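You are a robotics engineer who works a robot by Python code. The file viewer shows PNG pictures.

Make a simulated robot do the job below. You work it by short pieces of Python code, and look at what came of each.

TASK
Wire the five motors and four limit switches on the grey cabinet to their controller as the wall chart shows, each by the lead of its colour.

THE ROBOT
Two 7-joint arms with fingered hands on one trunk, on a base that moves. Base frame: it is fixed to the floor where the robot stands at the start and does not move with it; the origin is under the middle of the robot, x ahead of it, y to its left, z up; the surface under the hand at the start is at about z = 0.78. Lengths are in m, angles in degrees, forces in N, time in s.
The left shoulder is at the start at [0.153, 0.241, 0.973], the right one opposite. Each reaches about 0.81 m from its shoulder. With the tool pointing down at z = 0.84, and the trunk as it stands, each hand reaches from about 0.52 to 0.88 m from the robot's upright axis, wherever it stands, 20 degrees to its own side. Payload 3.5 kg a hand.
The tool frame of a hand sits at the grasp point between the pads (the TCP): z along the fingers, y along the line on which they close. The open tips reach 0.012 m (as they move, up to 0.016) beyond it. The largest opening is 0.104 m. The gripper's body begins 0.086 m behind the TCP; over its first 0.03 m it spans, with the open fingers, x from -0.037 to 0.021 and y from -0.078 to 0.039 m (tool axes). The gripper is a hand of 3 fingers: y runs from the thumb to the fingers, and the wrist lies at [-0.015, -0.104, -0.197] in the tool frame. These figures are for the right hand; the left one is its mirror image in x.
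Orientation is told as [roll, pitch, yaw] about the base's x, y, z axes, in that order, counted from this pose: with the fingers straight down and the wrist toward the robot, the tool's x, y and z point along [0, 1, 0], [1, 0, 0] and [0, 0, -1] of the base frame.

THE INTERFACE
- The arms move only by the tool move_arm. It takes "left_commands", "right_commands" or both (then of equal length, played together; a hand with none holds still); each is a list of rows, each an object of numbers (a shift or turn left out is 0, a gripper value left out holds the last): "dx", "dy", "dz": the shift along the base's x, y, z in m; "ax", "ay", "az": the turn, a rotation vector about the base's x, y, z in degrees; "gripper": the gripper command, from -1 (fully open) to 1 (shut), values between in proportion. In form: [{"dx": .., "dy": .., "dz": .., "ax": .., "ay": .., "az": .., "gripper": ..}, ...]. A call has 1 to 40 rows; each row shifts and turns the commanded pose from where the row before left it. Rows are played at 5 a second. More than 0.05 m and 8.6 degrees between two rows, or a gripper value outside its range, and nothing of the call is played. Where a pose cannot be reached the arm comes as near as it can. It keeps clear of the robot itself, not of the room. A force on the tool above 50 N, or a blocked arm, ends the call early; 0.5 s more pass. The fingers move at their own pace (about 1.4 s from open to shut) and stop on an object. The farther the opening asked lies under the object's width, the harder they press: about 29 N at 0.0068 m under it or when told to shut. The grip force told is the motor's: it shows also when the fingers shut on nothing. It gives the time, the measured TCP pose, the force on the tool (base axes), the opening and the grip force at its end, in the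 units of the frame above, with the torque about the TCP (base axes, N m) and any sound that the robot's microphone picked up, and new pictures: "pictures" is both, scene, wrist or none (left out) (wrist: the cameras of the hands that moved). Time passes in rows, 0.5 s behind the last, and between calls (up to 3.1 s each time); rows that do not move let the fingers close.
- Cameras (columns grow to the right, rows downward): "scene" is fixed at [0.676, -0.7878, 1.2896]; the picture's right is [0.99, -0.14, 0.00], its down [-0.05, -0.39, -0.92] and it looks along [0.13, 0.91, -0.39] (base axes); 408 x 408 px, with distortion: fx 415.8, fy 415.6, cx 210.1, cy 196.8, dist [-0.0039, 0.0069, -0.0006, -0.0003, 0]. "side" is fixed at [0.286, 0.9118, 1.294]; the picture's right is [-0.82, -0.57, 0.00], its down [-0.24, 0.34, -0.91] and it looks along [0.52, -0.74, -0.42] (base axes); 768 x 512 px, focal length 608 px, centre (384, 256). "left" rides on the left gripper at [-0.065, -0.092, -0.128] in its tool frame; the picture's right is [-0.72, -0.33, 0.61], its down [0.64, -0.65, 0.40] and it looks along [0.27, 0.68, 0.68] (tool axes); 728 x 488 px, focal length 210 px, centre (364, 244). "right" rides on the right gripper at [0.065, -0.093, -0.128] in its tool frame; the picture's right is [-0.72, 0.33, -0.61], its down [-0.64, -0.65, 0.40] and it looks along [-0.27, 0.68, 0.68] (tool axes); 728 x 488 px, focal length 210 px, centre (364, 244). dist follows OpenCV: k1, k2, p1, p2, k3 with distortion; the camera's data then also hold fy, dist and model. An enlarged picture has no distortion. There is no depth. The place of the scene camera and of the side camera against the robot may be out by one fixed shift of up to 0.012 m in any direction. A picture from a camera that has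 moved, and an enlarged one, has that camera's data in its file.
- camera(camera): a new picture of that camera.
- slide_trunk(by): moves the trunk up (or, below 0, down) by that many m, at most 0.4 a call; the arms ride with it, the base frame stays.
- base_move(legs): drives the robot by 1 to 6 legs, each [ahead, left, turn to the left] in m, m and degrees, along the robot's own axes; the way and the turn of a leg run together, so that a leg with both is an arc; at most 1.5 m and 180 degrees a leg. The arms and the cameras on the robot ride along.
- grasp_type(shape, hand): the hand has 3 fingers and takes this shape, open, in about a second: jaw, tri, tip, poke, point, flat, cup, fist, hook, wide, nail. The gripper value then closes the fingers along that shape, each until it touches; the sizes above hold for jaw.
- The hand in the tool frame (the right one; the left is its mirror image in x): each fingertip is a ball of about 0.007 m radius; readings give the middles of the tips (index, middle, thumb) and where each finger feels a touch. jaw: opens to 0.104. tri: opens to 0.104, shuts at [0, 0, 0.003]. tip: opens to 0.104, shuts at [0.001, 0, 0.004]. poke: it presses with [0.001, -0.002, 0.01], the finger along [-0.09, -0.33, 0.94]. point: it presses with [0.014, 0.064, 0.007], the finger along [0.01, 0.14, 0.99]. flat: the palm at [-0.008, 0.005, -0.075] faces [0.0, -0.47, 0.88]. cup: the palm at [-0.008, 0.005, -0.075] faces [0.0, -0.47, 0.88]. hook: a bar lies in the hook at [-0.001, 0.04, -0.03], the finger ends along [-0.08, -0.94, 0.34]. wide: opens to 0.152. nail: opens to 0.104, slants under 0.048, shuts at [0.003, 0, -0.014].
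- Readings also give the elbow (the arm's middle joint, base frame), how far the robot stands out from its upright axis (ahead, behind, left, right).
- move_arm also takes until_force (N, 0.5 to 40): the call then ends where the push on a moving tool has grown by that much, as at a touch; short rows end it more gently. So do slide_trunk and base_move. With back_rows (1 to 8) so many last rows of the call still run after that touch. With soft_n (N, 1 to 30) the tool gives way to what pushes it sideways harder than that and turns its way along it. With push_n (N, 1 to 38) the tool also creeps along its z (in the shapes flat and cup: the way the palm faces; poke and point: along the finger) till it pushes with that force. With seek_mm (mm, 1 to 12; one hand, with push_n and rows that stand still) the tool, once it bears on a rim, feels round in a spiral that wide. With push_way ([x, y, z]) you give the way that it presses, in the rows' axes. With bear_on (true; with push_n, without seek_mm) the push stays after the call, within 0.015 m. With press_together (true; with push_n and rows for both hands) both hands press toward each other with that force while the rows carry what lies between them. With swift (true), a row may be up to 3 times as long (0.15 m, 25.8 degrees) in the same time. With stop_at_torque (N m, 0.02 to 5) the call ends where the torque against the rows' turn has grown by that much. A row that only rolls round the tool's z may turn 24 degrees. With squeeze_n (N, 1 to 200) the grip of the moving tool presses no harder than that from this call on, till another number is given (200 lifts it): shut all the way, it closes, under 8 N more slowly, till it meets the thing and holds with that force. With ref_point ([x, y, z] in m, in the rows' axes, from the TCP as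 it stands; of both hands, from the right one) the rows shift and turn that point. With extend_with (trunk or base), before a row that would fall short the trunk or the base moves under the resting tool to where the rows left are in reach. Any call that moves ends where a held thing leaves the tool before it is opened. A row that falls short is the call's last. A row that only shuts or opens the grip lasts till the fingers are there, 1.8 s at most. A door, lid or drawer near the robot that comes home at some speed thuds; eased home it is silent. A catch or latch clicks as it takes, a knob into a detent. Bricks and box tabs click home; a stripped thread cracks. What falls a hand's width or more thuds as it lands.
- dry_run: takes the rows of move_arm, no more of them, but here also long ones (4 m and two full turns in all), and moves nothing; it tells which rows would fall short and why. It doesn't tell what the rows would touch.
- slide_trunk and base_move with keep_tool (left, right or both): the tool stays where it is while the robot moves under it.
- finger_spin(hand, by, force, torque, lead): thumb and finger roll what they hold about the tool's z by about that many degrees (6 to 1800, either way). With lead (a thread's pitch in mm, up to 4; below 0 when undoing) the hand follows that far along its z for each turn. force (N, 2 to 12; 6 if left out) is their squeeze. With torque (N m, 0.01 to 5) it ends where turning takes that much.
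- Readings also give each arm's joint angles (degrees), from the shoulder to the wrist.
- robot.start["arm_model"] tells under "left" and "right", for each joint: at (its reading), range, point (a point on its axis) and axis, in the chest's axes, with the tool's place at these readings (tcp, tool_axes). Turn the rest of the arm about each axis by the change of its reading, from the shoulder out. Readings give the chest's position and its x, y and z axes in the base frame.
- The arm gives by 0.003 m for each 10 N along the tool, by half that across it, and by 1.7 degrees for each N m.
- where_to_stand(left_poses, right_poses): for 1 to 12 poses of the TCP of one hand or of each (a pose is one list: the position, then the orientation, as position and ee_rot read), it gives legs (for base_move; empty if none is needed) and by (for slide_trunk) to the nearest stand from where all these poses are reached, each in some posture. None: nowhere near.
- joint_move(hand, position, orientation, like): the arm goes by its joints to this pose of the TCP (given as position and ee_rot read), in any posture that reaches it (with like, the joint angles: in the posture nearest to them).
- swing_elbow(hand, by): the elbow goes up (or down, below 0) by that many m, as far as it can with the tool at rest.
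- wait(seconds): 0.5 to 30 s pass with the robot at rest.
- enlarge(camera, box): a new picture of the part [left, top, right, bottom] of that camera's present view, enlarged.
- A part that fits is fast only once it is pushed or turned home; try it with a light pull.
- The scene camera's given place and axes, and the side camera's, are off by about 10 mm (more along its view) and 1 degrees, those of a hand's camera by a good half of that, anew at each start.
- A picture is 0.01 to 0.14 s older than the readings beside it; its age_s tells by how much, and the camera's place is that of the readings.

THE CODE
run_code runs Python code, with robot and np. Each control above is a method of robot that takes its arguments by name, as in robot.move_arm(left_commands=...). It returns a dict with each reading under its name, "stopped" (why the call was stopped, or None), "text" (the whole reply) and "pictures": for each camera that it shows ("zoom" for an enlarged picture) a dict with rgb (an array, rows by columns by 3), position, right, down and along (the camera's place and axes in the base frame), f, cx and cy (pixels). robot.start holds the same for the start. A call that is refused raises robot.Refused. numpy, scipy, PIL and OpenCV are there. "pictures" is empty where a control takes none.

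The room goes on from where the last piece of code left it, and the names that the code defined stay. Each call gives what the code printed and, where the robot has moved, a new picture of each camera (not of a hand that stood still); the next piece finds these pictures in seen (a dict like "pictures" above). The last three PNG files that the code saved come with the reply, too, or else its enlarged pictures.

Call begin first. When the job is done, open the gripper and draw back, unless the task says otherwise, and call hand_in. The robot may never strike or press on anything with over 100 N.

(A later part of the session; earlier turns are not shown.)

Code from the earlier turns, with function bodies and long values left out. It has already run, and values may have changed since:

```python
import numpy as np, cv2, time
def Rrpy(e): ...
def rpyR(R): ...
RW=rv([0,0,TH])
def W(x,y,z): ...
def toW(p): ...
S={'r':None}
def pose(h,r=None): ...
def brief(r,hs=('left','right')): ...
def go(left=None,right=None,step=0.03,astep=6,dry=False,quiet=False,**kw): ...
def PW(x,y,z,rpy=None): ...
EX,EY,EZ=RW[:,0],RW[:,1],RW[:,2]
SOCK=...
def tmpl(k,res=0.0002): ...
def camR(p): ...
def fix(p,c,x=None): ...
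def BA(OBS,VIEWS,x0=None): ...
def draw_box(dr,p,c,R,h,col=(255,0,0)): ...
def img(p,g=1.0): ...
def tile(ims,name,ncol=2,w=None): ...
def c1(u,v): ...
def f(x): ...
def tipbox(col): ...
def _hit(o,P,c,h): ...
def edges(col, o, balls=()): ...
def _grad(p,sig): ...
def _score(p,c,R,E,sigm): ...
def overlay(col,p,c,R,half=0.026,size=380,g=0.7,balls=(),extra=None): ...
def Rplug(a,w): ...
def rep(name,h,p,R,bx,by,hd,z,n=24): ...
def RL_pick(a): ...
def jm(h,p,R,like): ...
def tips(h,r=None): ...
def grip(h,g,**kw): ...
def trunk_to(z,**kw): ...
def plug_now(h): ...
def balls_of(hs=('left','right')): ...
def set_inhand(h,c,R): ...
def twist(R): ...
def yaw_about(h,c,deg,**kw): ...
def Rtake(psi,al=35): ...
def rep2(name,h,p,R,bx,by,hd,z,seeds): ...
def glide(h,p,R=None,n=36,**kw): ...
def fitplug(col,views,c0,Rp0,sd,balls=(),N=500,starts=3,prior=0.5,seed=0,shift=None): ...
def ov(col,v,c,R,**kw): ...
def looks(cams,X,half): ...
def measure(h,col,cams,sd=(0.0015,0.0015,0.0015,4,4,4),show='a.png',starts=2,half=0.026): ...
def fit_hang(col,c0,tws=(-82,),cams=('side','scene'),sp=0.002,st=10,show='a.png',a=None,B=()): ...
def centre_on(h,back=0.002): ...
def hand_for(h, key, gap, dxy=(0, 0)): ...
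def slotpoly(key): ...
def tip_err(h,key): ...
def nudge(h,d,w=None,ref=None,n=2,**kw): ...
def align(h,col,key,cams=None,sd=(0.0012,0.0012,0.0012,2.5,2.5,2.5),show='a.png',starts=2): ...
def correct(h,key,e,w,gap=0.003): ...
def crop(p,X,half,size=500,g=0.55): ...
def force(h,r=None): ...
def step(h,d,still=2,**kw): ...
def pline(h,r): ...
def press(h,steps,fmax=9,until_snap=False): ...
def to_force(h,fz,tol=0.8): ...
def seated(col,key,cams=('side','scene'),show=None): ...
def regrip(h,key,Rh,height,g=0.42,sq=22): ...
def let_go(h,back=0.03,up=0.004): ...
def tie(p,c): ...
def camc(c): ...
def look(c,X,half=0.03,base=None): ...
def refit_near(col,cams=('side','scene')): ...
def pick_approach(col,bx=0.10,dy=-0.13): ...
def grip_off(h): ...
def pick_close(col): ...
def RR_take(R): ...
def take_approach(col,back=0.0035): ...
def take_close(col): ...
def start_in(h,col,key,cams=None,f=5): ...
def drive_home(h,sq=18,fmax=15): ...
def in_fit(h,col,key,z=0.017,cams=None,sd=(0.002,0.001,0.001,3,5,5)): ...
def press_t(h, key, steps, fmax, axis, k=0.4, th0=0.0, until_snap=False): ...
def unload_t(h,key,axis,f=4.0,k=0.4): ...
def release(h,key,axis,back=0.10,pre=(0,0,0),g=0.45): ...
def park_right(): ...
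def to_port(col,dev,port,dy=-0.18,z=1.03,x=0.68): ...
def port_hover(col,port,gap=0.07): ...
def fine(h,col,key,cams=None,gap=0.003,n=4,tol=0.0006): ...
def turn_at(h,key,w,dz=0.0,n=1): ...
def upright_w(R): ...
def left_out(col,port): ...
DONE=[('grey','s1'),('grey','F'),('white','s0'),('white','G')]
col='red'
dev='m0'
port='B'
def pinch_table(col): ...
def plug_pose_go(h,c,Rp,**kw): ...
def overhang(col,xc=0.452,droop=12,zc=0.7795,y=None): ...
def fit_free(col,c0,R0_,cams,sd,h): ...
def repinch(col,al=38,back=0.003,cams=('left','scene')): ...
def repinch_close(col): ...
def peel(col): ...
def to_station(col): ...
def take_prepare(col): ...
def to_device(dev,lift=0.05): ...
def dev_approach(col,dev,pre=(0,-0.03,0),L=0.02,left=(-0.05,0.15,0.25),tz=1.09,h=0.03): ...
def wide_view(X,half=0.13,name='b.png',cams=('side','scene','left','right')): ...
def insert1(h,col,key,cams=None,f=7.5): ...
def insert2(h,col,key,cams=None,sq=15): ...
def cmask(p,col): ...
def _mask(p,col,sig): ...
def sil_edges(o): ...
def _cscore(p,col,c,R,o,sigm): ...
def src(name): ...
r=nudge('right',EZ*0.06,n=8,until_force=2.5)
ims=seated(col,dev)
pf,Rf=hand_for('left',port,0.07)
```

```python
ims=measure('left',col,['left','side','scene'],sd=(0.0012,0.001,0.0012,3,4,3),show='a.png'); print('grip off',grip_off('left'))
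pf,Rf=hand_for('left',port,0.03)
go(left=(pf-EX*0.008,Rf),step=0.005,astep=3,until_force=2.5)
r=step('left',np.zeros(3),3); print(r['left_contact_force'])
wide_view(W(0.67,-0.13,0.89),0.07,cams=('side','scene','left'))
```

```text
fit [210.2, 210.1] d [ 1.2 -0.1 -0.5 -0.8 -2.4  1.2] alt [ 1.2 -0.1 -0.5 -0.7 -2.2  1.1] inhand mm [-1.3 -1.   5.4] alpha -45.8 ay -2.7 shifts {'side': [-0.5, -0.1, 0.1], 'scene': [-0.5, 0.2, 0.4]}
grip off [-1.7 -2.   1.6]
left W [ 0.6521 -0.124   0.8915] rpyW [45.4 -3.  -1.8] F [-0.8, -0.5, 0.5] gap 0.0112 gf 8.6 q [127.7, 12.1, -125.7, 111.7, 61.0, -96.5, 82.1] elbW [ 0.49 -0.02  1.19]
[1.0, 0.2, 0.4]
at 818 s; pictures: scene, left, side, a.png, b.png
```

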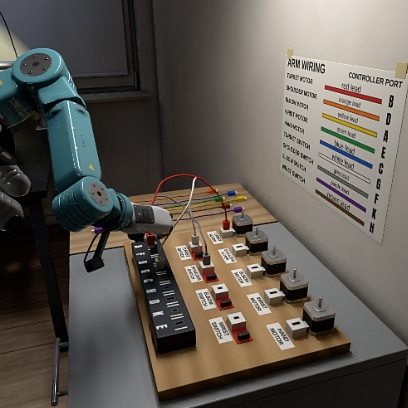

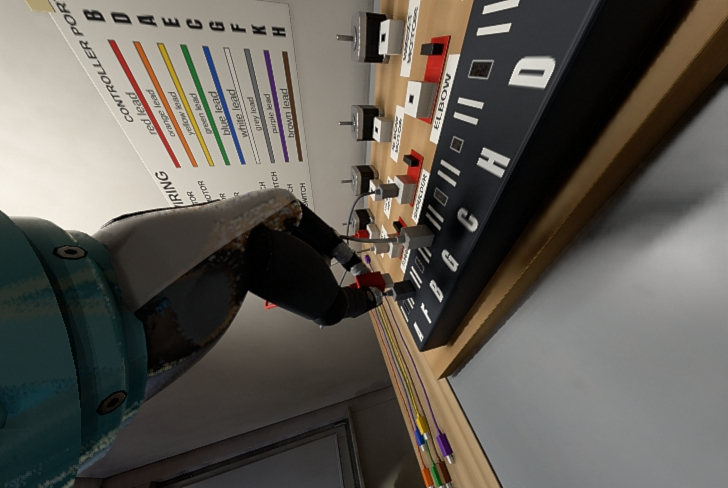

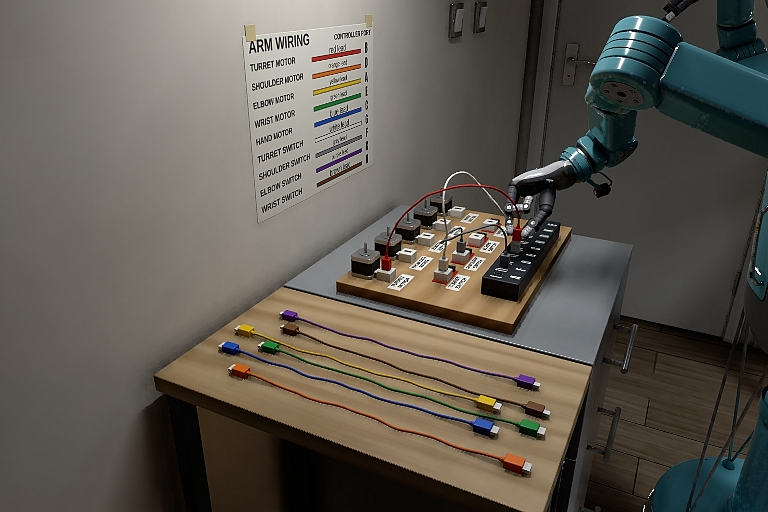

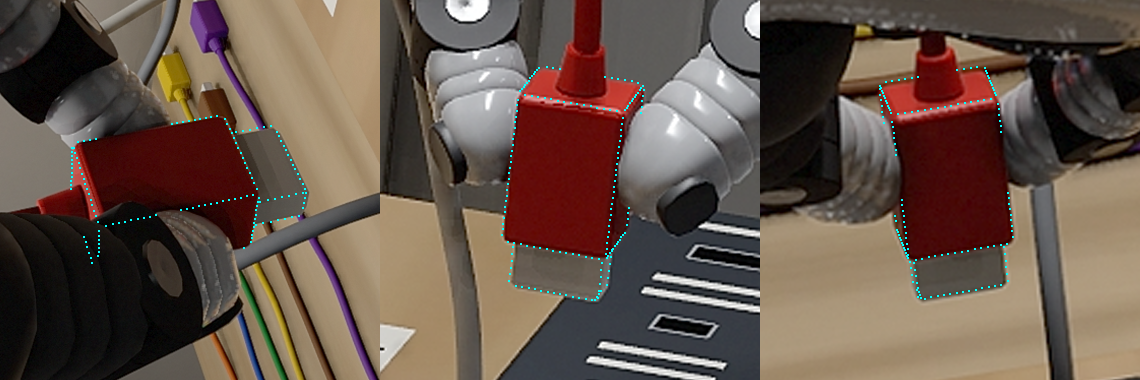

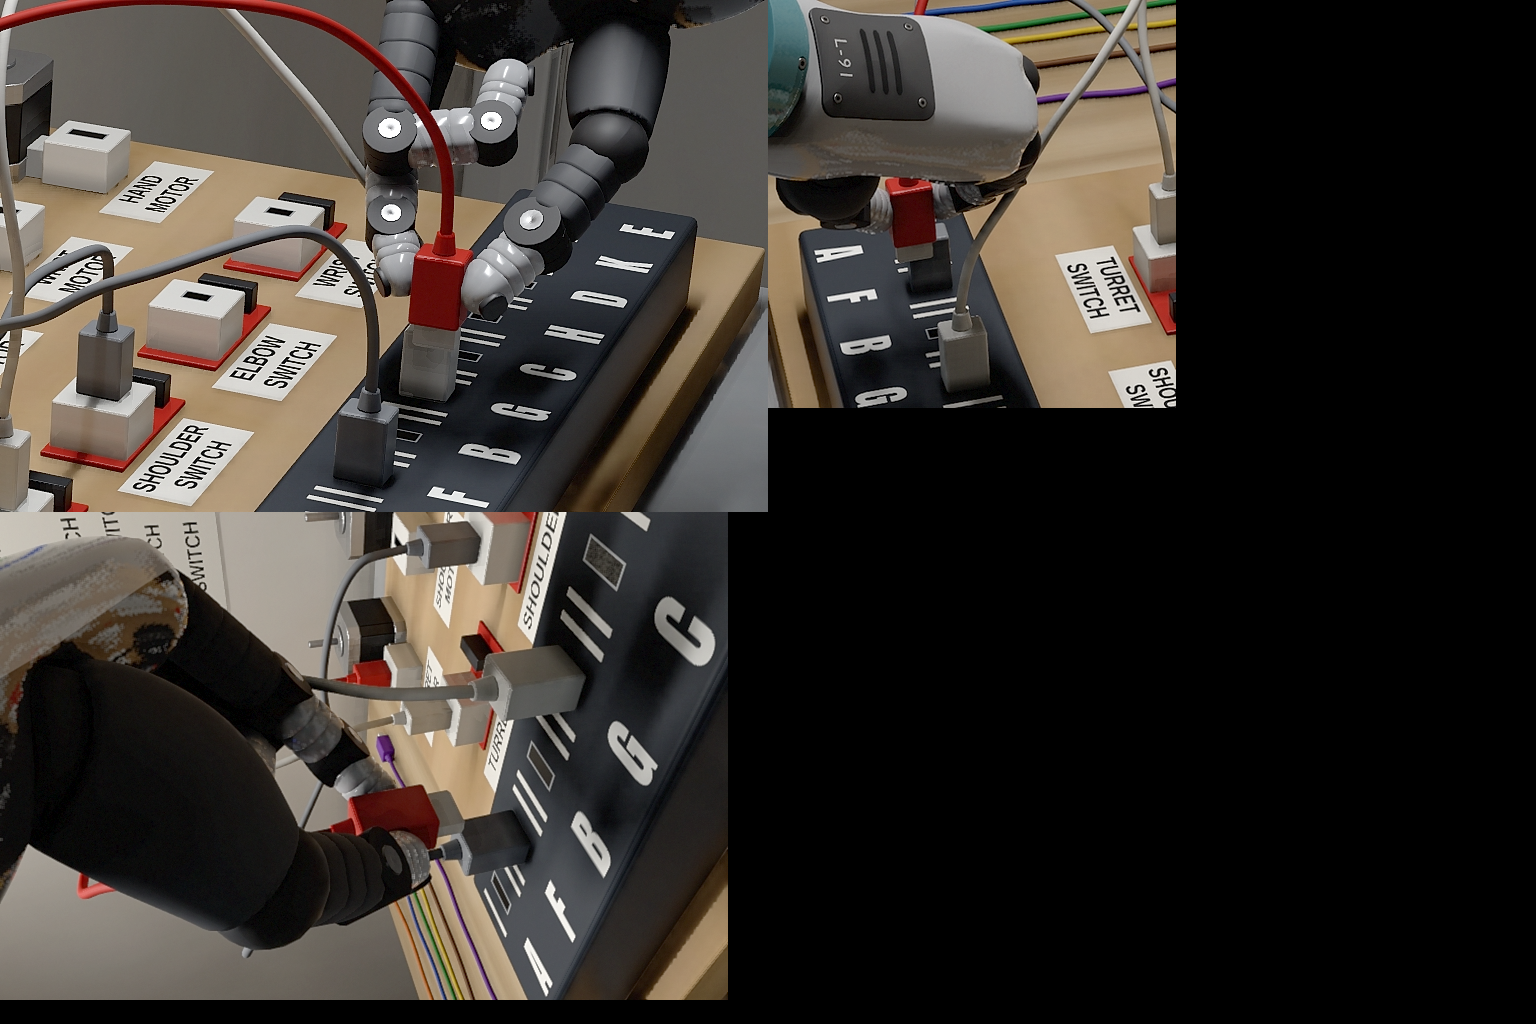

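```python
go(left=hand_for('left',port,0.008),step=0.005,astep=3,until_force=3)
ims=fine('left',col,port,cams=['left','side']); tile(ims,'a.png',3)
r=step('left',np.zeros(3),3); print(r['left_contact_force'])
wide_view(W(0.67,-0.14,0.87),0.05,cams=('side','scene','left'))
```

```text
left W [ 0.6593 -0.1288  0.8701] rpyW [46.  -2.9 -1.8] F [0.1, 0.1, 1.0] gap 0.0112 gf 8.8 q [121.2, 11.7, -124.7, 107.7, 56.3, -98.1, 80.9] elbW [ 0.5  -0.02  1.16]
align [129.9, 129.8] d [ 0.1  0.1 -0.2 -1.1 -0.2 -0.4] alt [ 0.1  0.1 -0.2 -1.1 -0.2 -0.4] {'left': (0.82, [-1.2, 0.4, -1.1])} 
   tip err mm [-1.69 -1.71  8.28] rot fix [-0.  -0.2 -1.3] inhand [-1.7 -2.2  6.6] tips [-0.0014, 0.0097, 0.004] [-0.001, -0.0155, 0.002]
align [93.5, 92.9] d [-1.1  0.7  0.8 -1.1  2.2  0.9] alt [-1.1  0.7  0.8  0.7  2.8  1.6] {'left': (0.76, [0.1, -0.2, -0.4])} 
   tip err mm [-0.55 -0.17  2.38] rot fix [-2.4  0.6 -1.3] inhand [-1.9 -1.4  5.5] tips [-0.0014, 0.0097, 0.004] [-0.001, -0.0155, 0.002]
align [79.6, 79.4] d [-0.6 -0.4  0.1  1.7 -0.5  0.3] alt [-0.6 -0.4  0.1  1.7 -0.5  0.4] {'left': (0.79, [1.0, -0.8, -0.1])} 
   tip err mm [0.51 0.35 2.82] rot fix [-0.   0.5  1.6] inhand [-2.2 -0.7  4.5] tips [-0.0014, 0.0097, 0.004] [-0.001, -0.0155, 0.002]
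align [88.7, 88.7] d [-0.  -0.7 -1.   0.1  0.1 -0.2] alt [-0.  -0.7 -1.   0.1  0.1 -0.2] {'left': (0.81, [-0.1, -0.0, -0.1])} 
   tip err mm [0.71 0.   2.9 ] rot fix [-0.1  0.3  1.6] inhand [-1.6 -1.5  5.2] tips [-0.0014, 0.0097, 0.004] [-0.001, -0.0155, 0.002]
[0.7, -1.2, 0.3]
at 826 s; pictures: scene, left, side, a.png, b.png
```

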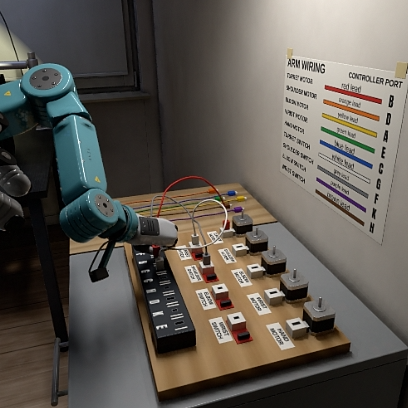

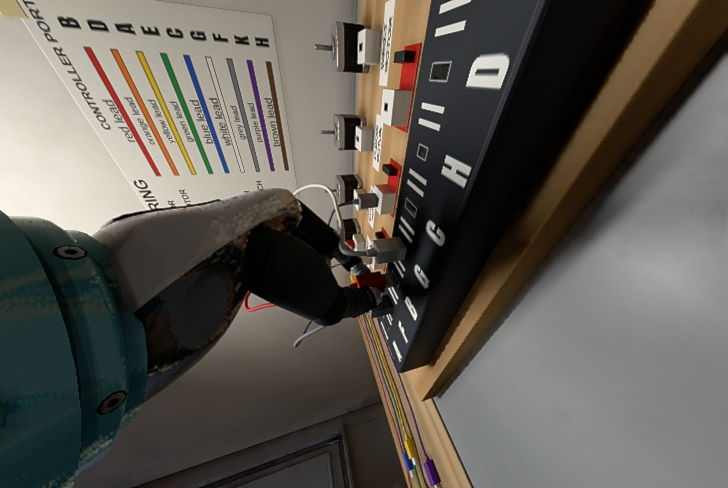

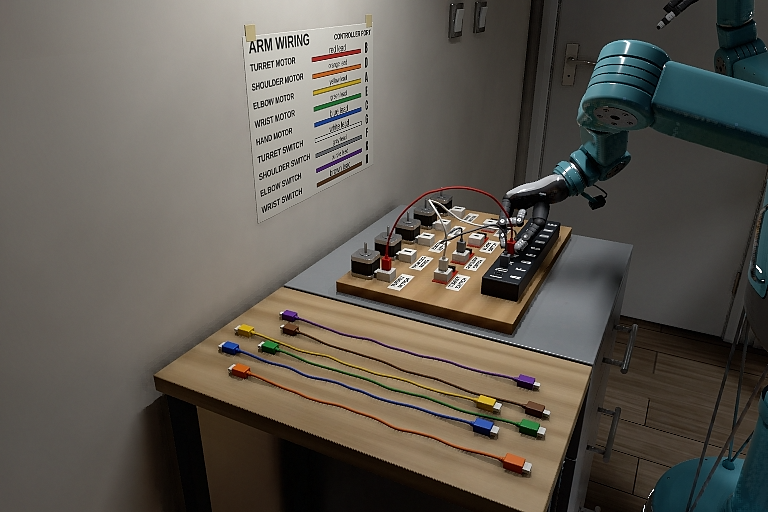

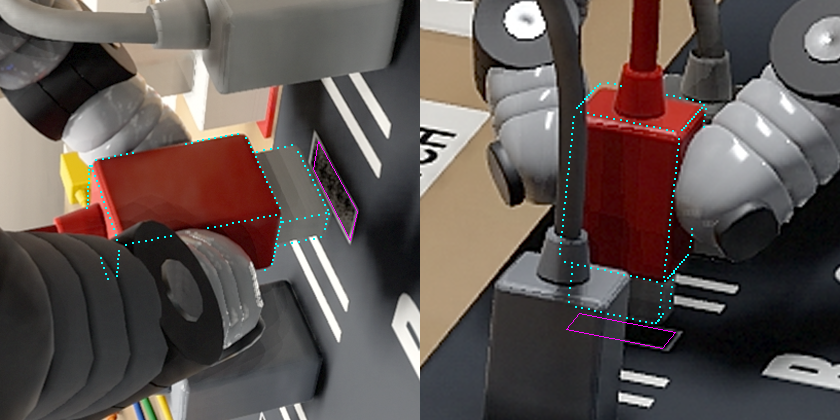

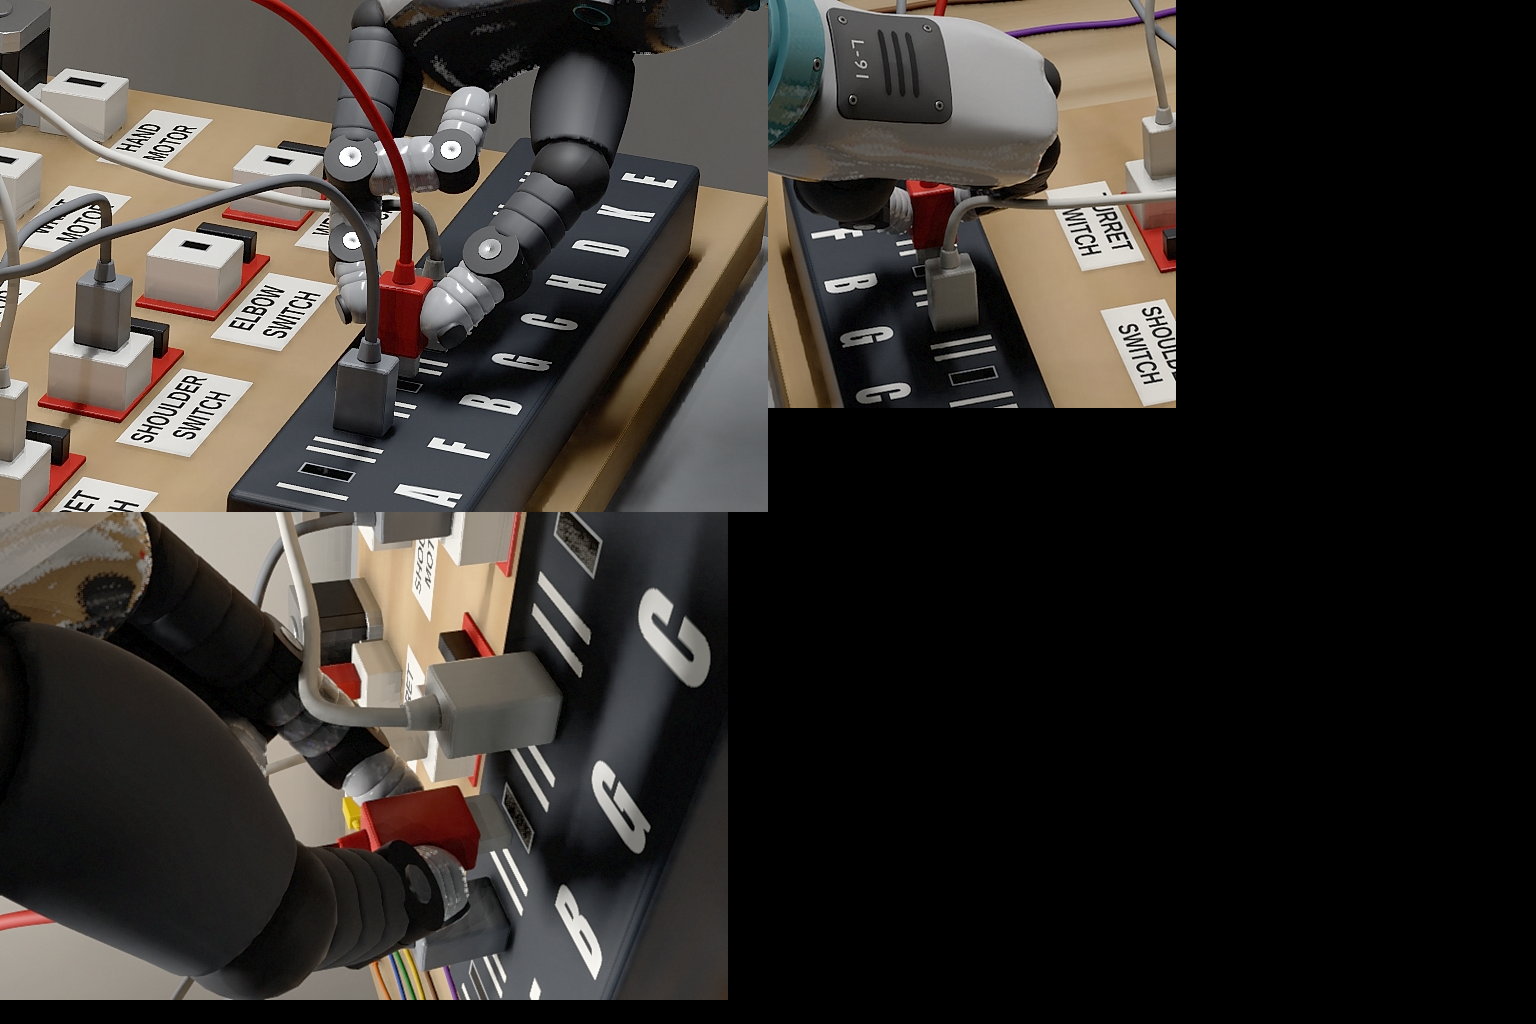

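```python
e=insert1('left',col,port,cams=['left','side']); tile(S['ims'],'a.png',2)
wide_view(W(0.67,-0.14,0.87),0.04,cams=('side','scene','left'))
```

```text
z 0.8615 F [-0.1 -0.1  0.8] gf 9.1 gap 0.0112  
  z 0.8605 F [0.2 0.1 2. ] gf 8.9 gap 0.0112  
  z 0.8597 F [ 0.4 -0.5  3. ] gf 9.4 gap 0.0112  
  z 0.8593 F [-0.2 -0.1  4.2] gf 9.2 gap 0.0112  
  z 0.8587 F [0.4 0.3 6.2] gf 9.1 gap 0.011  
  z 0.857 F [0.2 0.  7.8] gf 9.1 gap 0.011  
tip now mm [ 0.1  0.5 -2.1] centre [ 1.2  0.6 16.8] axis [-0.06  -0.007 -0.998] twist -0.9 [85, 85]
upright [ 0.4 -3.4  0. ]
  z 0.8572 F [ 0.1 -0.1  7.2] gf 9.5 gap 0.011  
  z 0.8571 F [ 0.2 -0.3  7. ] gf 9.3 gap 0.011  
  z 0.8564 F [ 0.5 -0.3  5.2] gf 9.0 gap 0.011  
tip now mm [-1.9 -0.7 -2.7] centre [-1.3  0.1 16.2] axis [-0.032 -0.044 -0.999] twist 8.3 [82, 82]
at 832 s; pictures: scene, left, side, a.png, b.png
```

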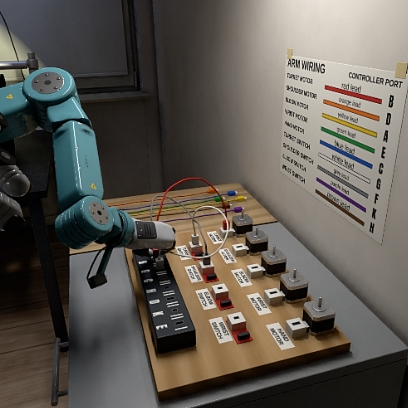

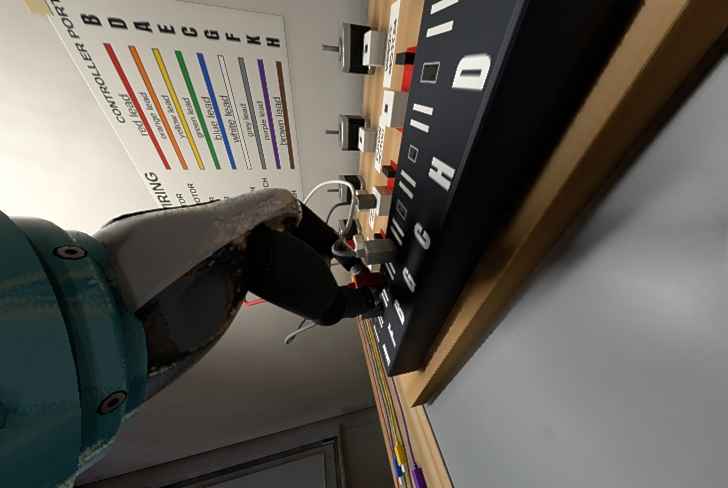

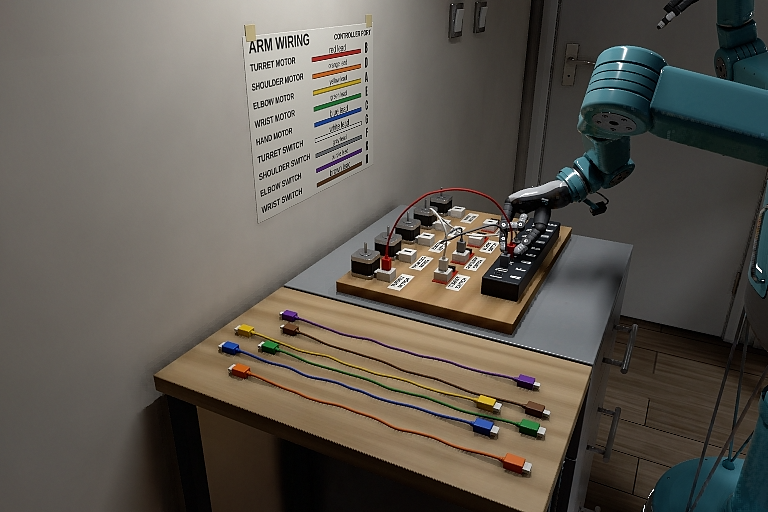

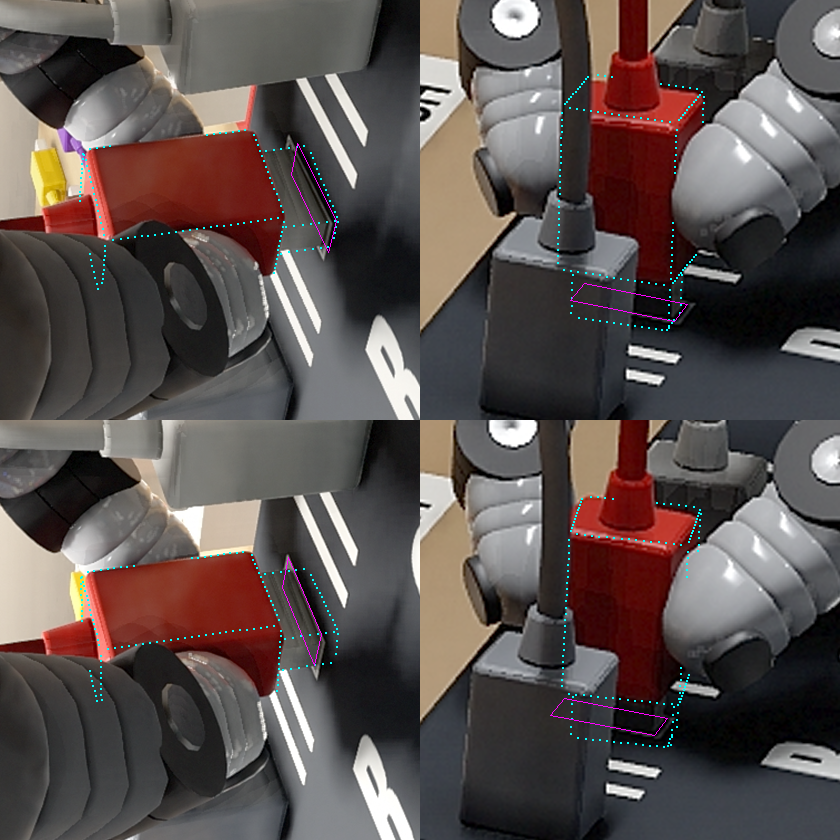

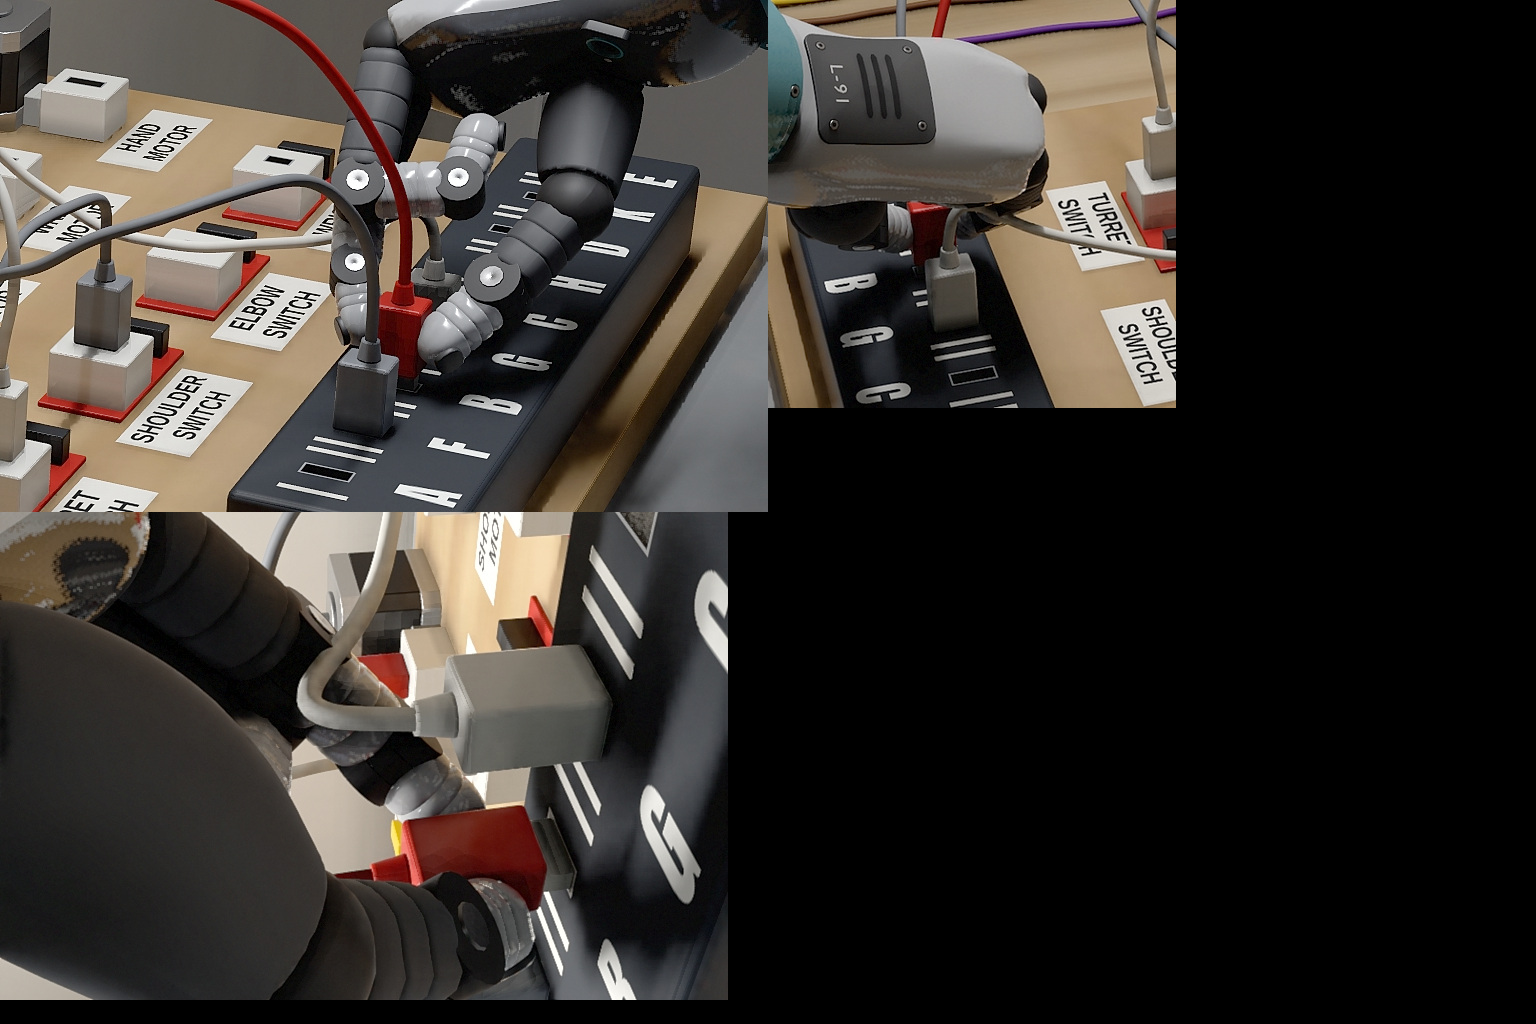

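```python
e=insert2('left',col,port,cams=['left','side']); tile(S['ims'],'a.png',2)
wide_view(W(0.67,-0.14,0.87),0.04,cams=('side','scene','left'))
```

```text
left tips [[-0.0006, 0.0094, 0.0039], [0.0091, -0.003, -0.0589], [0.0009, -0.0139, 0.0021]] gap 0.011 gf 14.8 F [0.3, -0.5, 4.3] {'left_touch': [[-0.0011, 0.0065, 0.0035], None, [0.0002, -0.0088, 0.0035]]}
  z 0.8559 F [ 1.1 -1.2  8.4] gf 15.0 gap 0.0111  
  z 0.8553 F [ 1.  -0.3  9.7] gf 14.8 gap 0.0111  
  z 0.8544 F [ 0.7  0.4 11.4] gf 15.4 gap 0.0112  
  z 0.8537 F [ 1.  -0.6 12.7] gf 15.0 gap 0.0112  
  z 0.852 F [ 0.9 -0.8 13.8] gf 15.2 gap 0.0112  
  z 0.8473 F [ 1.4 -0.3  6.9] gf 14.9 gap 0.0109 snap 
  z 0.8471 F [ 1.5 -0.1  8.3] gf 14.3 gap 0.0108  
  z 0.847 F [ 0.6 -0.6 10.8] gf 14.9 gap 0.0108  
  z 0.8469 F [-0.1  0.1 13.3] gf 15.3 gap 0.0109  
heard ['snap']
tip now mm [-1.4 -0.3 -6.4] centre [ 0.5  0.9 12.4] axis [-0.104 -0.064 -0.993] twist -2.4 [66, 66]
at 839 s; pictures: scene, left, side, a.png, b.png
```

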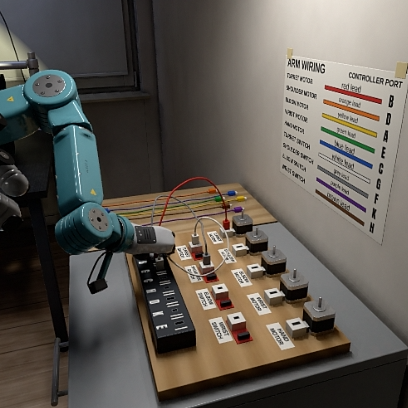

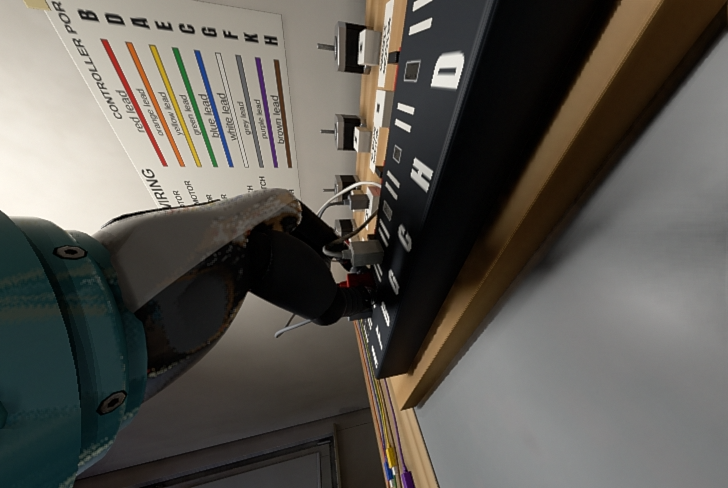

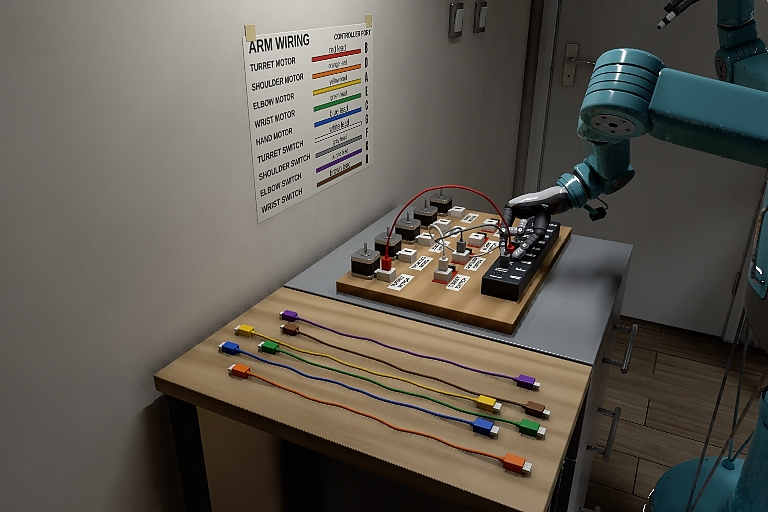

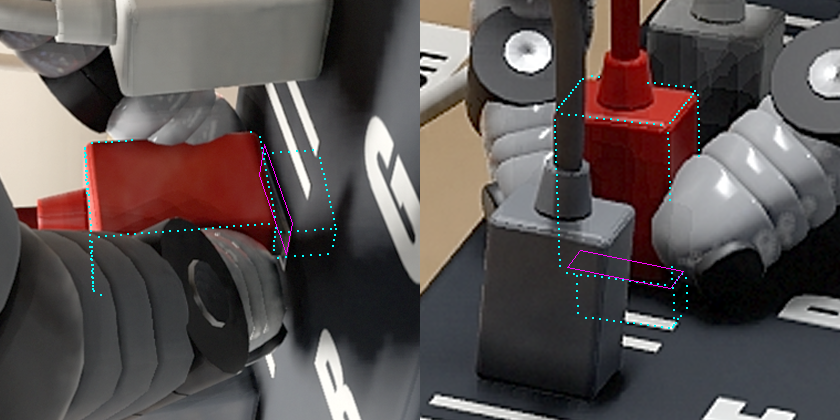

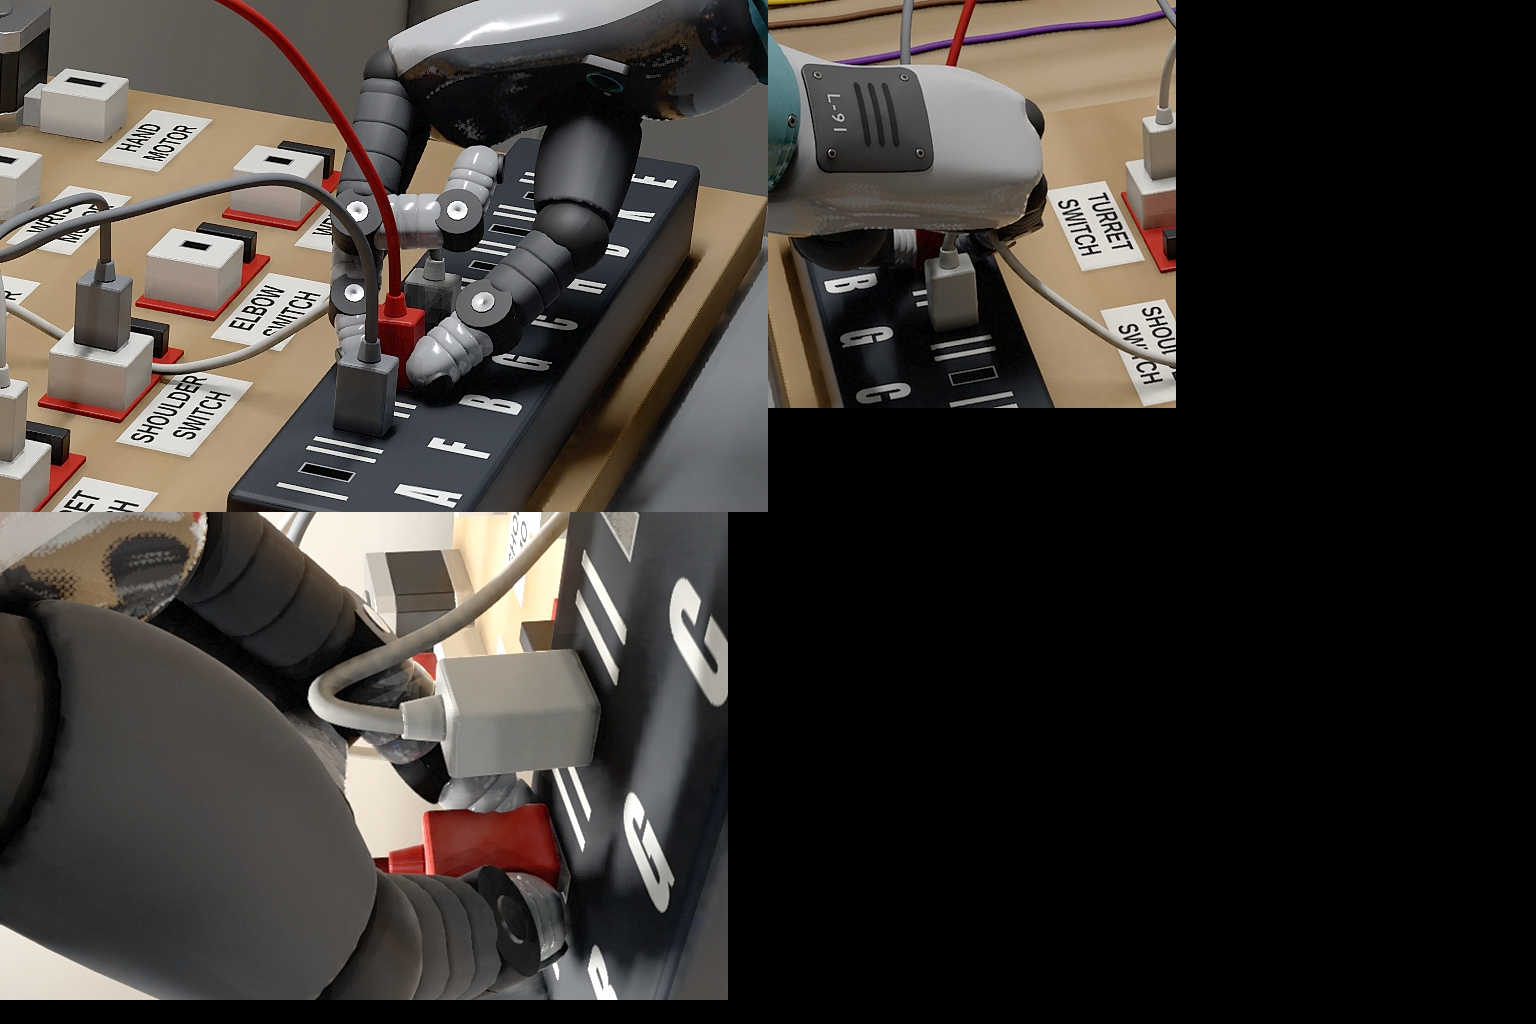

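```python
unload_t('left',port,-EX,k=0.2)
grip('left',0.62); nudge('left',EZ*0.006); step('left',np.zeros(3),2)
e,c,R=in_fit('left',col,port,z=0.0115,cams=['left','side'],sd=(0.001,0.0006,0.0006,2,2,2)); tile(S['ims'],'a.png',2)
print(toW(tips('left')[[0,2]]-SOCK[port])*1e3); brief(S['r'],['left'])
```

```text
z 0.8472 F [ 0.7 -1.3  6.6] gf 15.4 gap 0.0107  
  z 0.8476 F [ 1.4 -0.4  3.1] gf 14.9 gap 0.0107  
left tips [[-0.0004, 0.0172, 0.004], [0.0076, -0.0036, -0.0473], [0.0019, -0.0164, 0.0028]] gap 0.0206 gf 0.0 F [2.1, 1.1, 5.7] {'left_touch': [None, None, [-0.0011, -0.0196, 0.0123]]}
tip now mm [-0.6 -0.1 -6.6] centre [ 0.2  0.4 12.2] axis [-0.043 -0.023 -0.999] twist 0.3 [82, 82]
[[ 16.8744   0.2683  13.795 ]
 [-19.243    1.6922  10.3407]]
left W [ 0.6583 -0.1247  0.8521] rpyW [44.3 -5.7 -3.6] F [0.3, 0.1, 0.3] gap 0.0221 gf 0.0 q [120.1, 12.8, -127.0, 110.9, 51.2, -96.8, 85.7] elbW [ 0.5  -0.02  1.15]
at 844 s; pictures: scene, left, side, a.png
```

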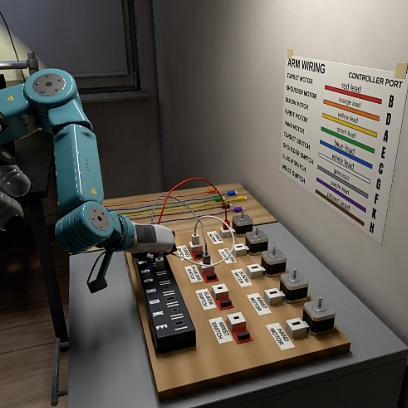

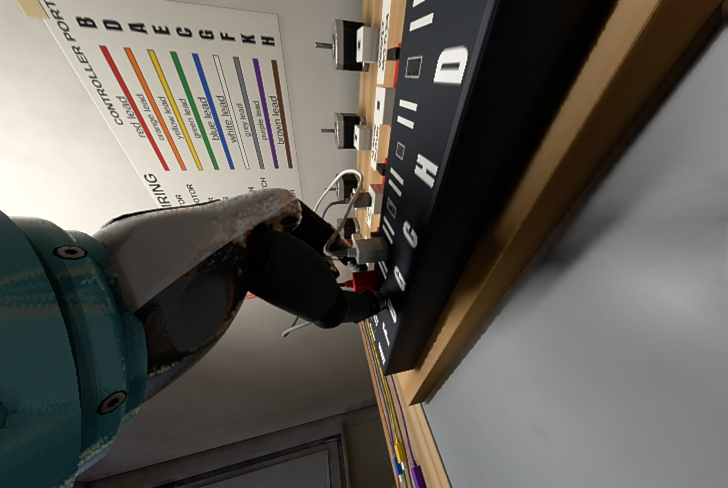

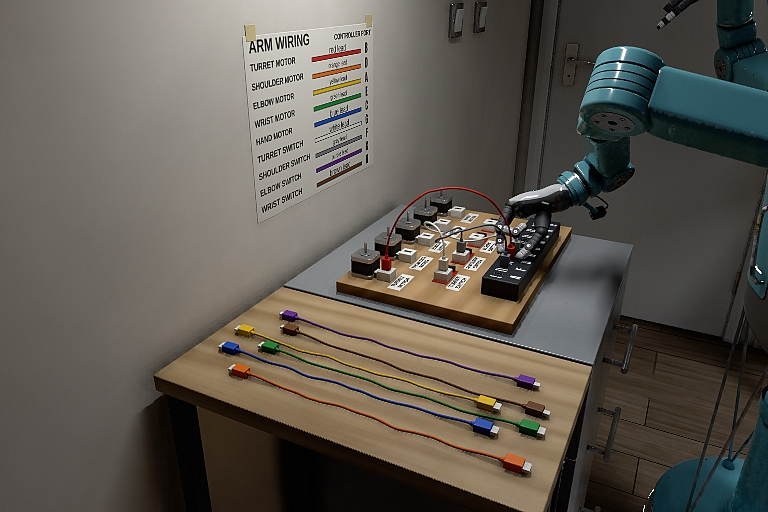

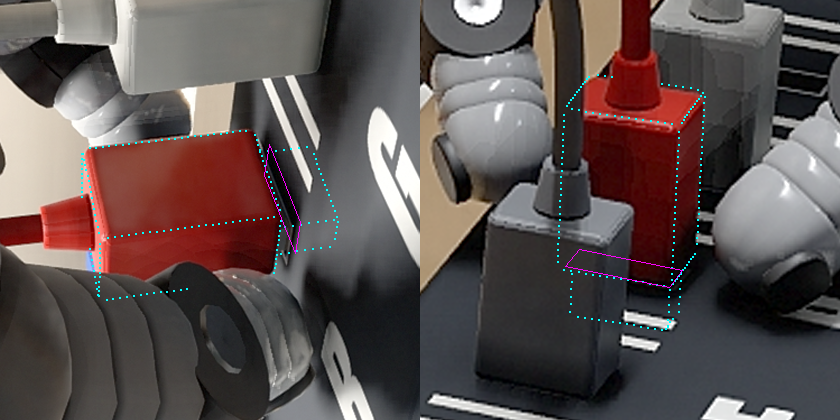

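```python
Rh=RW@Rrpy([43,-3,-2])
regrip('left',port,Rh,0.0155,g=0.6,sq=20)
print(toW(tips('left')[[0,2]]-SOCK[port])*1e3)
S['th']=0; press_t('left',port,[0.0015]*9,13,-EX,k=0.15)
e,c,R=in_fit('left',col,port,z=0.0115,cams=['left','side'],sd=(0.001,0.0006,0.0006,2,2,2)); tile(S['ims'],'a.png',2)
print(toW(tips('left')[[0,2]]-SOCK[port])*1e3)
```

```text
left tips [[-0.0004, 0.0172, 0.004], [0.0076, -0.0036, -0.0473], [-0.0004, -0.0172, 0.0027]] gap 0.0217 gf 0.1 F [-0.4, 0.0, -0.1] {}
tips mid err [ 1.6 -0.1 -0.9]
left tips [[-0.0008, 0.0111, 0.0042], [0.0079, -0.0038, -0.0511], [-0.0007, -0.0135, 0.0031]] gap 0.0103 gf 8.1 F [-0.2, 0.2, 0.7] {'left_touch': [[-0.0003, 0.0073, 0.0041], None, [-0.001, -0.0079, 0.0034]]}
left tips [[-0.0008, 0.0111, 0.0042], [0.008, -0.0028, -0.0564], [0.0008, -0.0138, 0.0031]] gap 0.0085 gf 19.7 F [0.1, 0.7, -0.3] {'left_touch': [[-0.0019, 0.007, 0.0033], None, [0.0005, -0.0078, 0.0024]]}
[[ 12.5511  -0.3958  14.1253]
 [-12.3791   1.0225  14.6288]]
  z 0.8534 F [-0.5 -0.3  1.6] gf 20.6 gap 0.0085  
  z 0.8529 F [-0.4  0.6  5. ] gf 19.7 gap 0.0086  
  z 0.8525 F [ 0.7 -0.2  6.6] gf 20.3 gap 0.0087  
  z 0.851 F [-0.6 -0.4  8. ] gf 20.0 gap 0.0087  
  z 0.8517 F [-0.8 -0.6 10.7] gf 20.4 gap 0.0087  
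  z 0.8512 F [-1.  -0.6 13.1] gf 20.3 gap 0.0091  
tip now mm [-0.2  0.4 -6.6] centre [ 1.5  0.4 12.2] axis [-0.09   0.002 -0.996] twist -2.4 [59, 59]
[[ 12.2081  -1.9798  11.2865]
 [-10.8249   0.008   13.8559]]
at 852 s; pictures: scene, left, side, a.png
```

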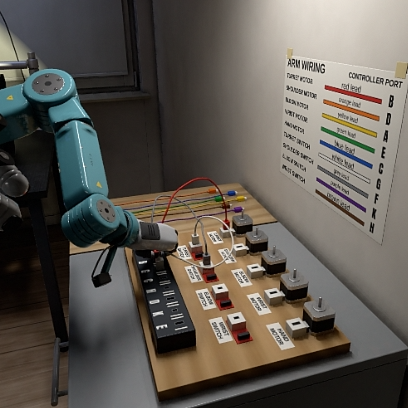

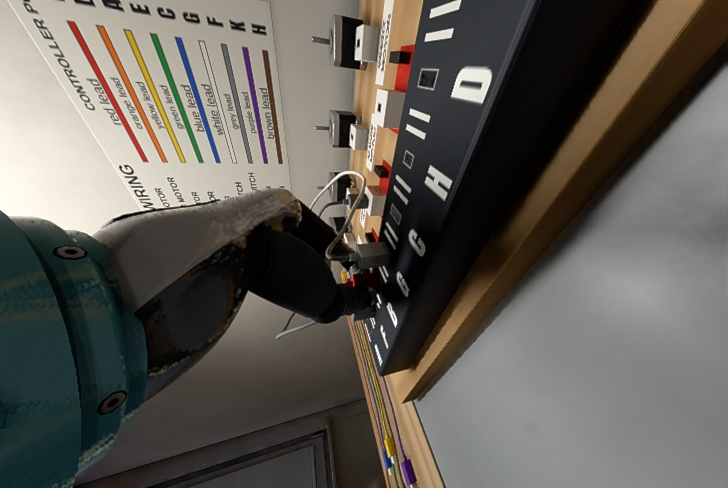

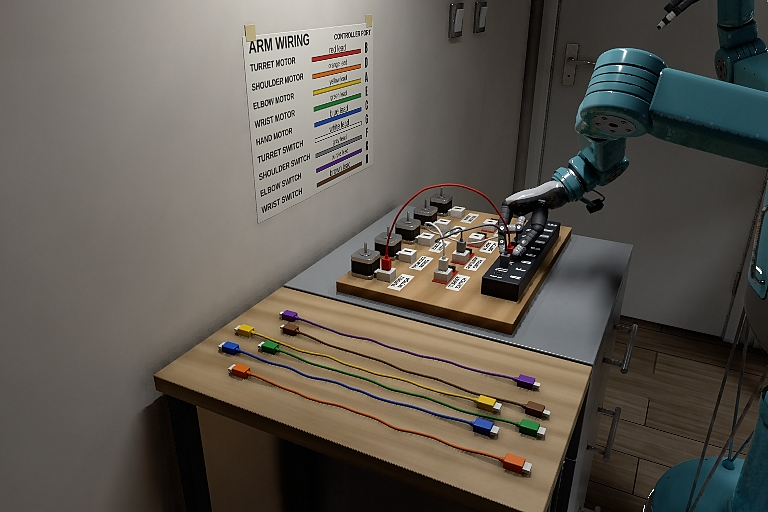

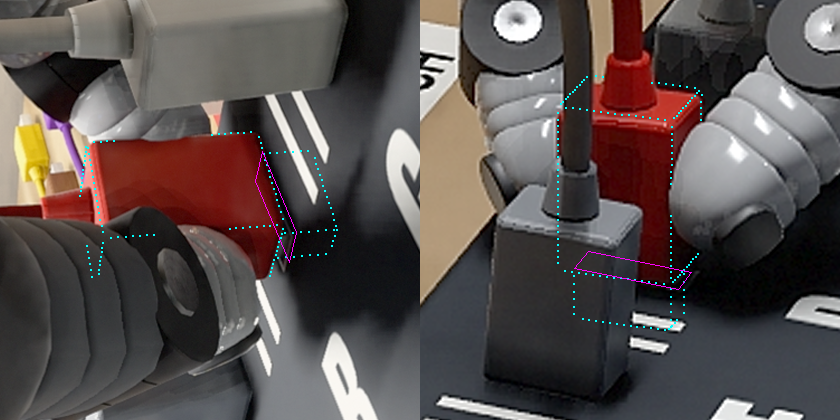

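```python
unload_t('left',port,-EX,k=0.15)
grip('left',0.58); nudge('left',EZ*0.02,n=4)
p,R=pose('left'); r=nudge('left',-R[:,2]*0.03+EZ*0.015-EX*0.01,n=6,until_force=2.5)
r=nudge('left',-EX*0.04+EZ*0.04,n=8,until_force=2.5); brief(r,['left'])
go(left=(W(0.58,-0.16,1.02),None),step=0.012,until_force=2.5,quiet=True)
go(left=PW(0.56,-0.10,1.12,[15,0,0]),step=0.02)
DONE.append(('red','B'))
ims=[]
for c_,k_ in DONE: ims+=seated(c_,k_)
tile(ims,'a.png',4,w=360)
wide_view(W(0.73,-0.11,0.9),0.13,cams=('side','scene'))
```

```text
z 0.8506 F [-0.6 -0.5  5.6] gf 19.7 gap 0.0091  
  z 0.8508 F [ 1.1 -1.2  5. ] gf 20.0 gap 0.0091  
left tips [[0.0001, 0.0186, 0.0028], [0.0084, -0.0043, -0.0467], [0.0001, -0.0187, 0.0031]] gap 0.0221 gf 0.0 F [0.4, 0.1, -0.5] {}
left W [ 0.6089 -0.1462  0.947 ] rpyW [42.8 -2.8 -2.1] F [-0.4, -0.2, -0.2] gap 0.0219 gf 0.0 q [134.3, 13.3, -117.6, 119.6, 69.7, -101.5, 83.9] elbW [ 0.48 -0.02  1.23]
left W [ 0.5604 -0.1006  1.1187] rpyW [14.9  0.   0. ] F [-0.2, 0.4, 0.0] gap 0.0219 gf 0.0 q [154.8, 43.9, -98.8, 120.2, 95.4, -96.5, 65.5] elbW [0.37 0.13 1.27]
seat grey s1 centre-socket mm [ 0.21 -0.01 10.88] proud -0.02 rot [ 1.8 -0.9 -0.2] score 131
seat grey F centre-socket mm [ 0.27 -0.46 10.75] proud -0.15 rot [-1.1  0.8  1.4] score 92
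seat white s0 centre-socket mm [ 0.23 -0.14 10.77] proud -0.13 rot [-0.7 -0.5 -0.1] score 126
seat white G centre-socket mm [ 0.12 -0.32 10.41] proud -0.49 rot [-1.3 -0.5 -0.6] score 104
seat red m0 centre-socket mm [ 0.13  0.05 11.32] proud 0.42 rot [ 0.9 -2.3  1.3] score 143
seat red B centre-socket mm [ 0.96  0.26 11.38] proud 0.48 rot [ 2.2  1.9 -3.4] score 82
at 866 s; pictures: scene, left, side, a.png, b.png
```

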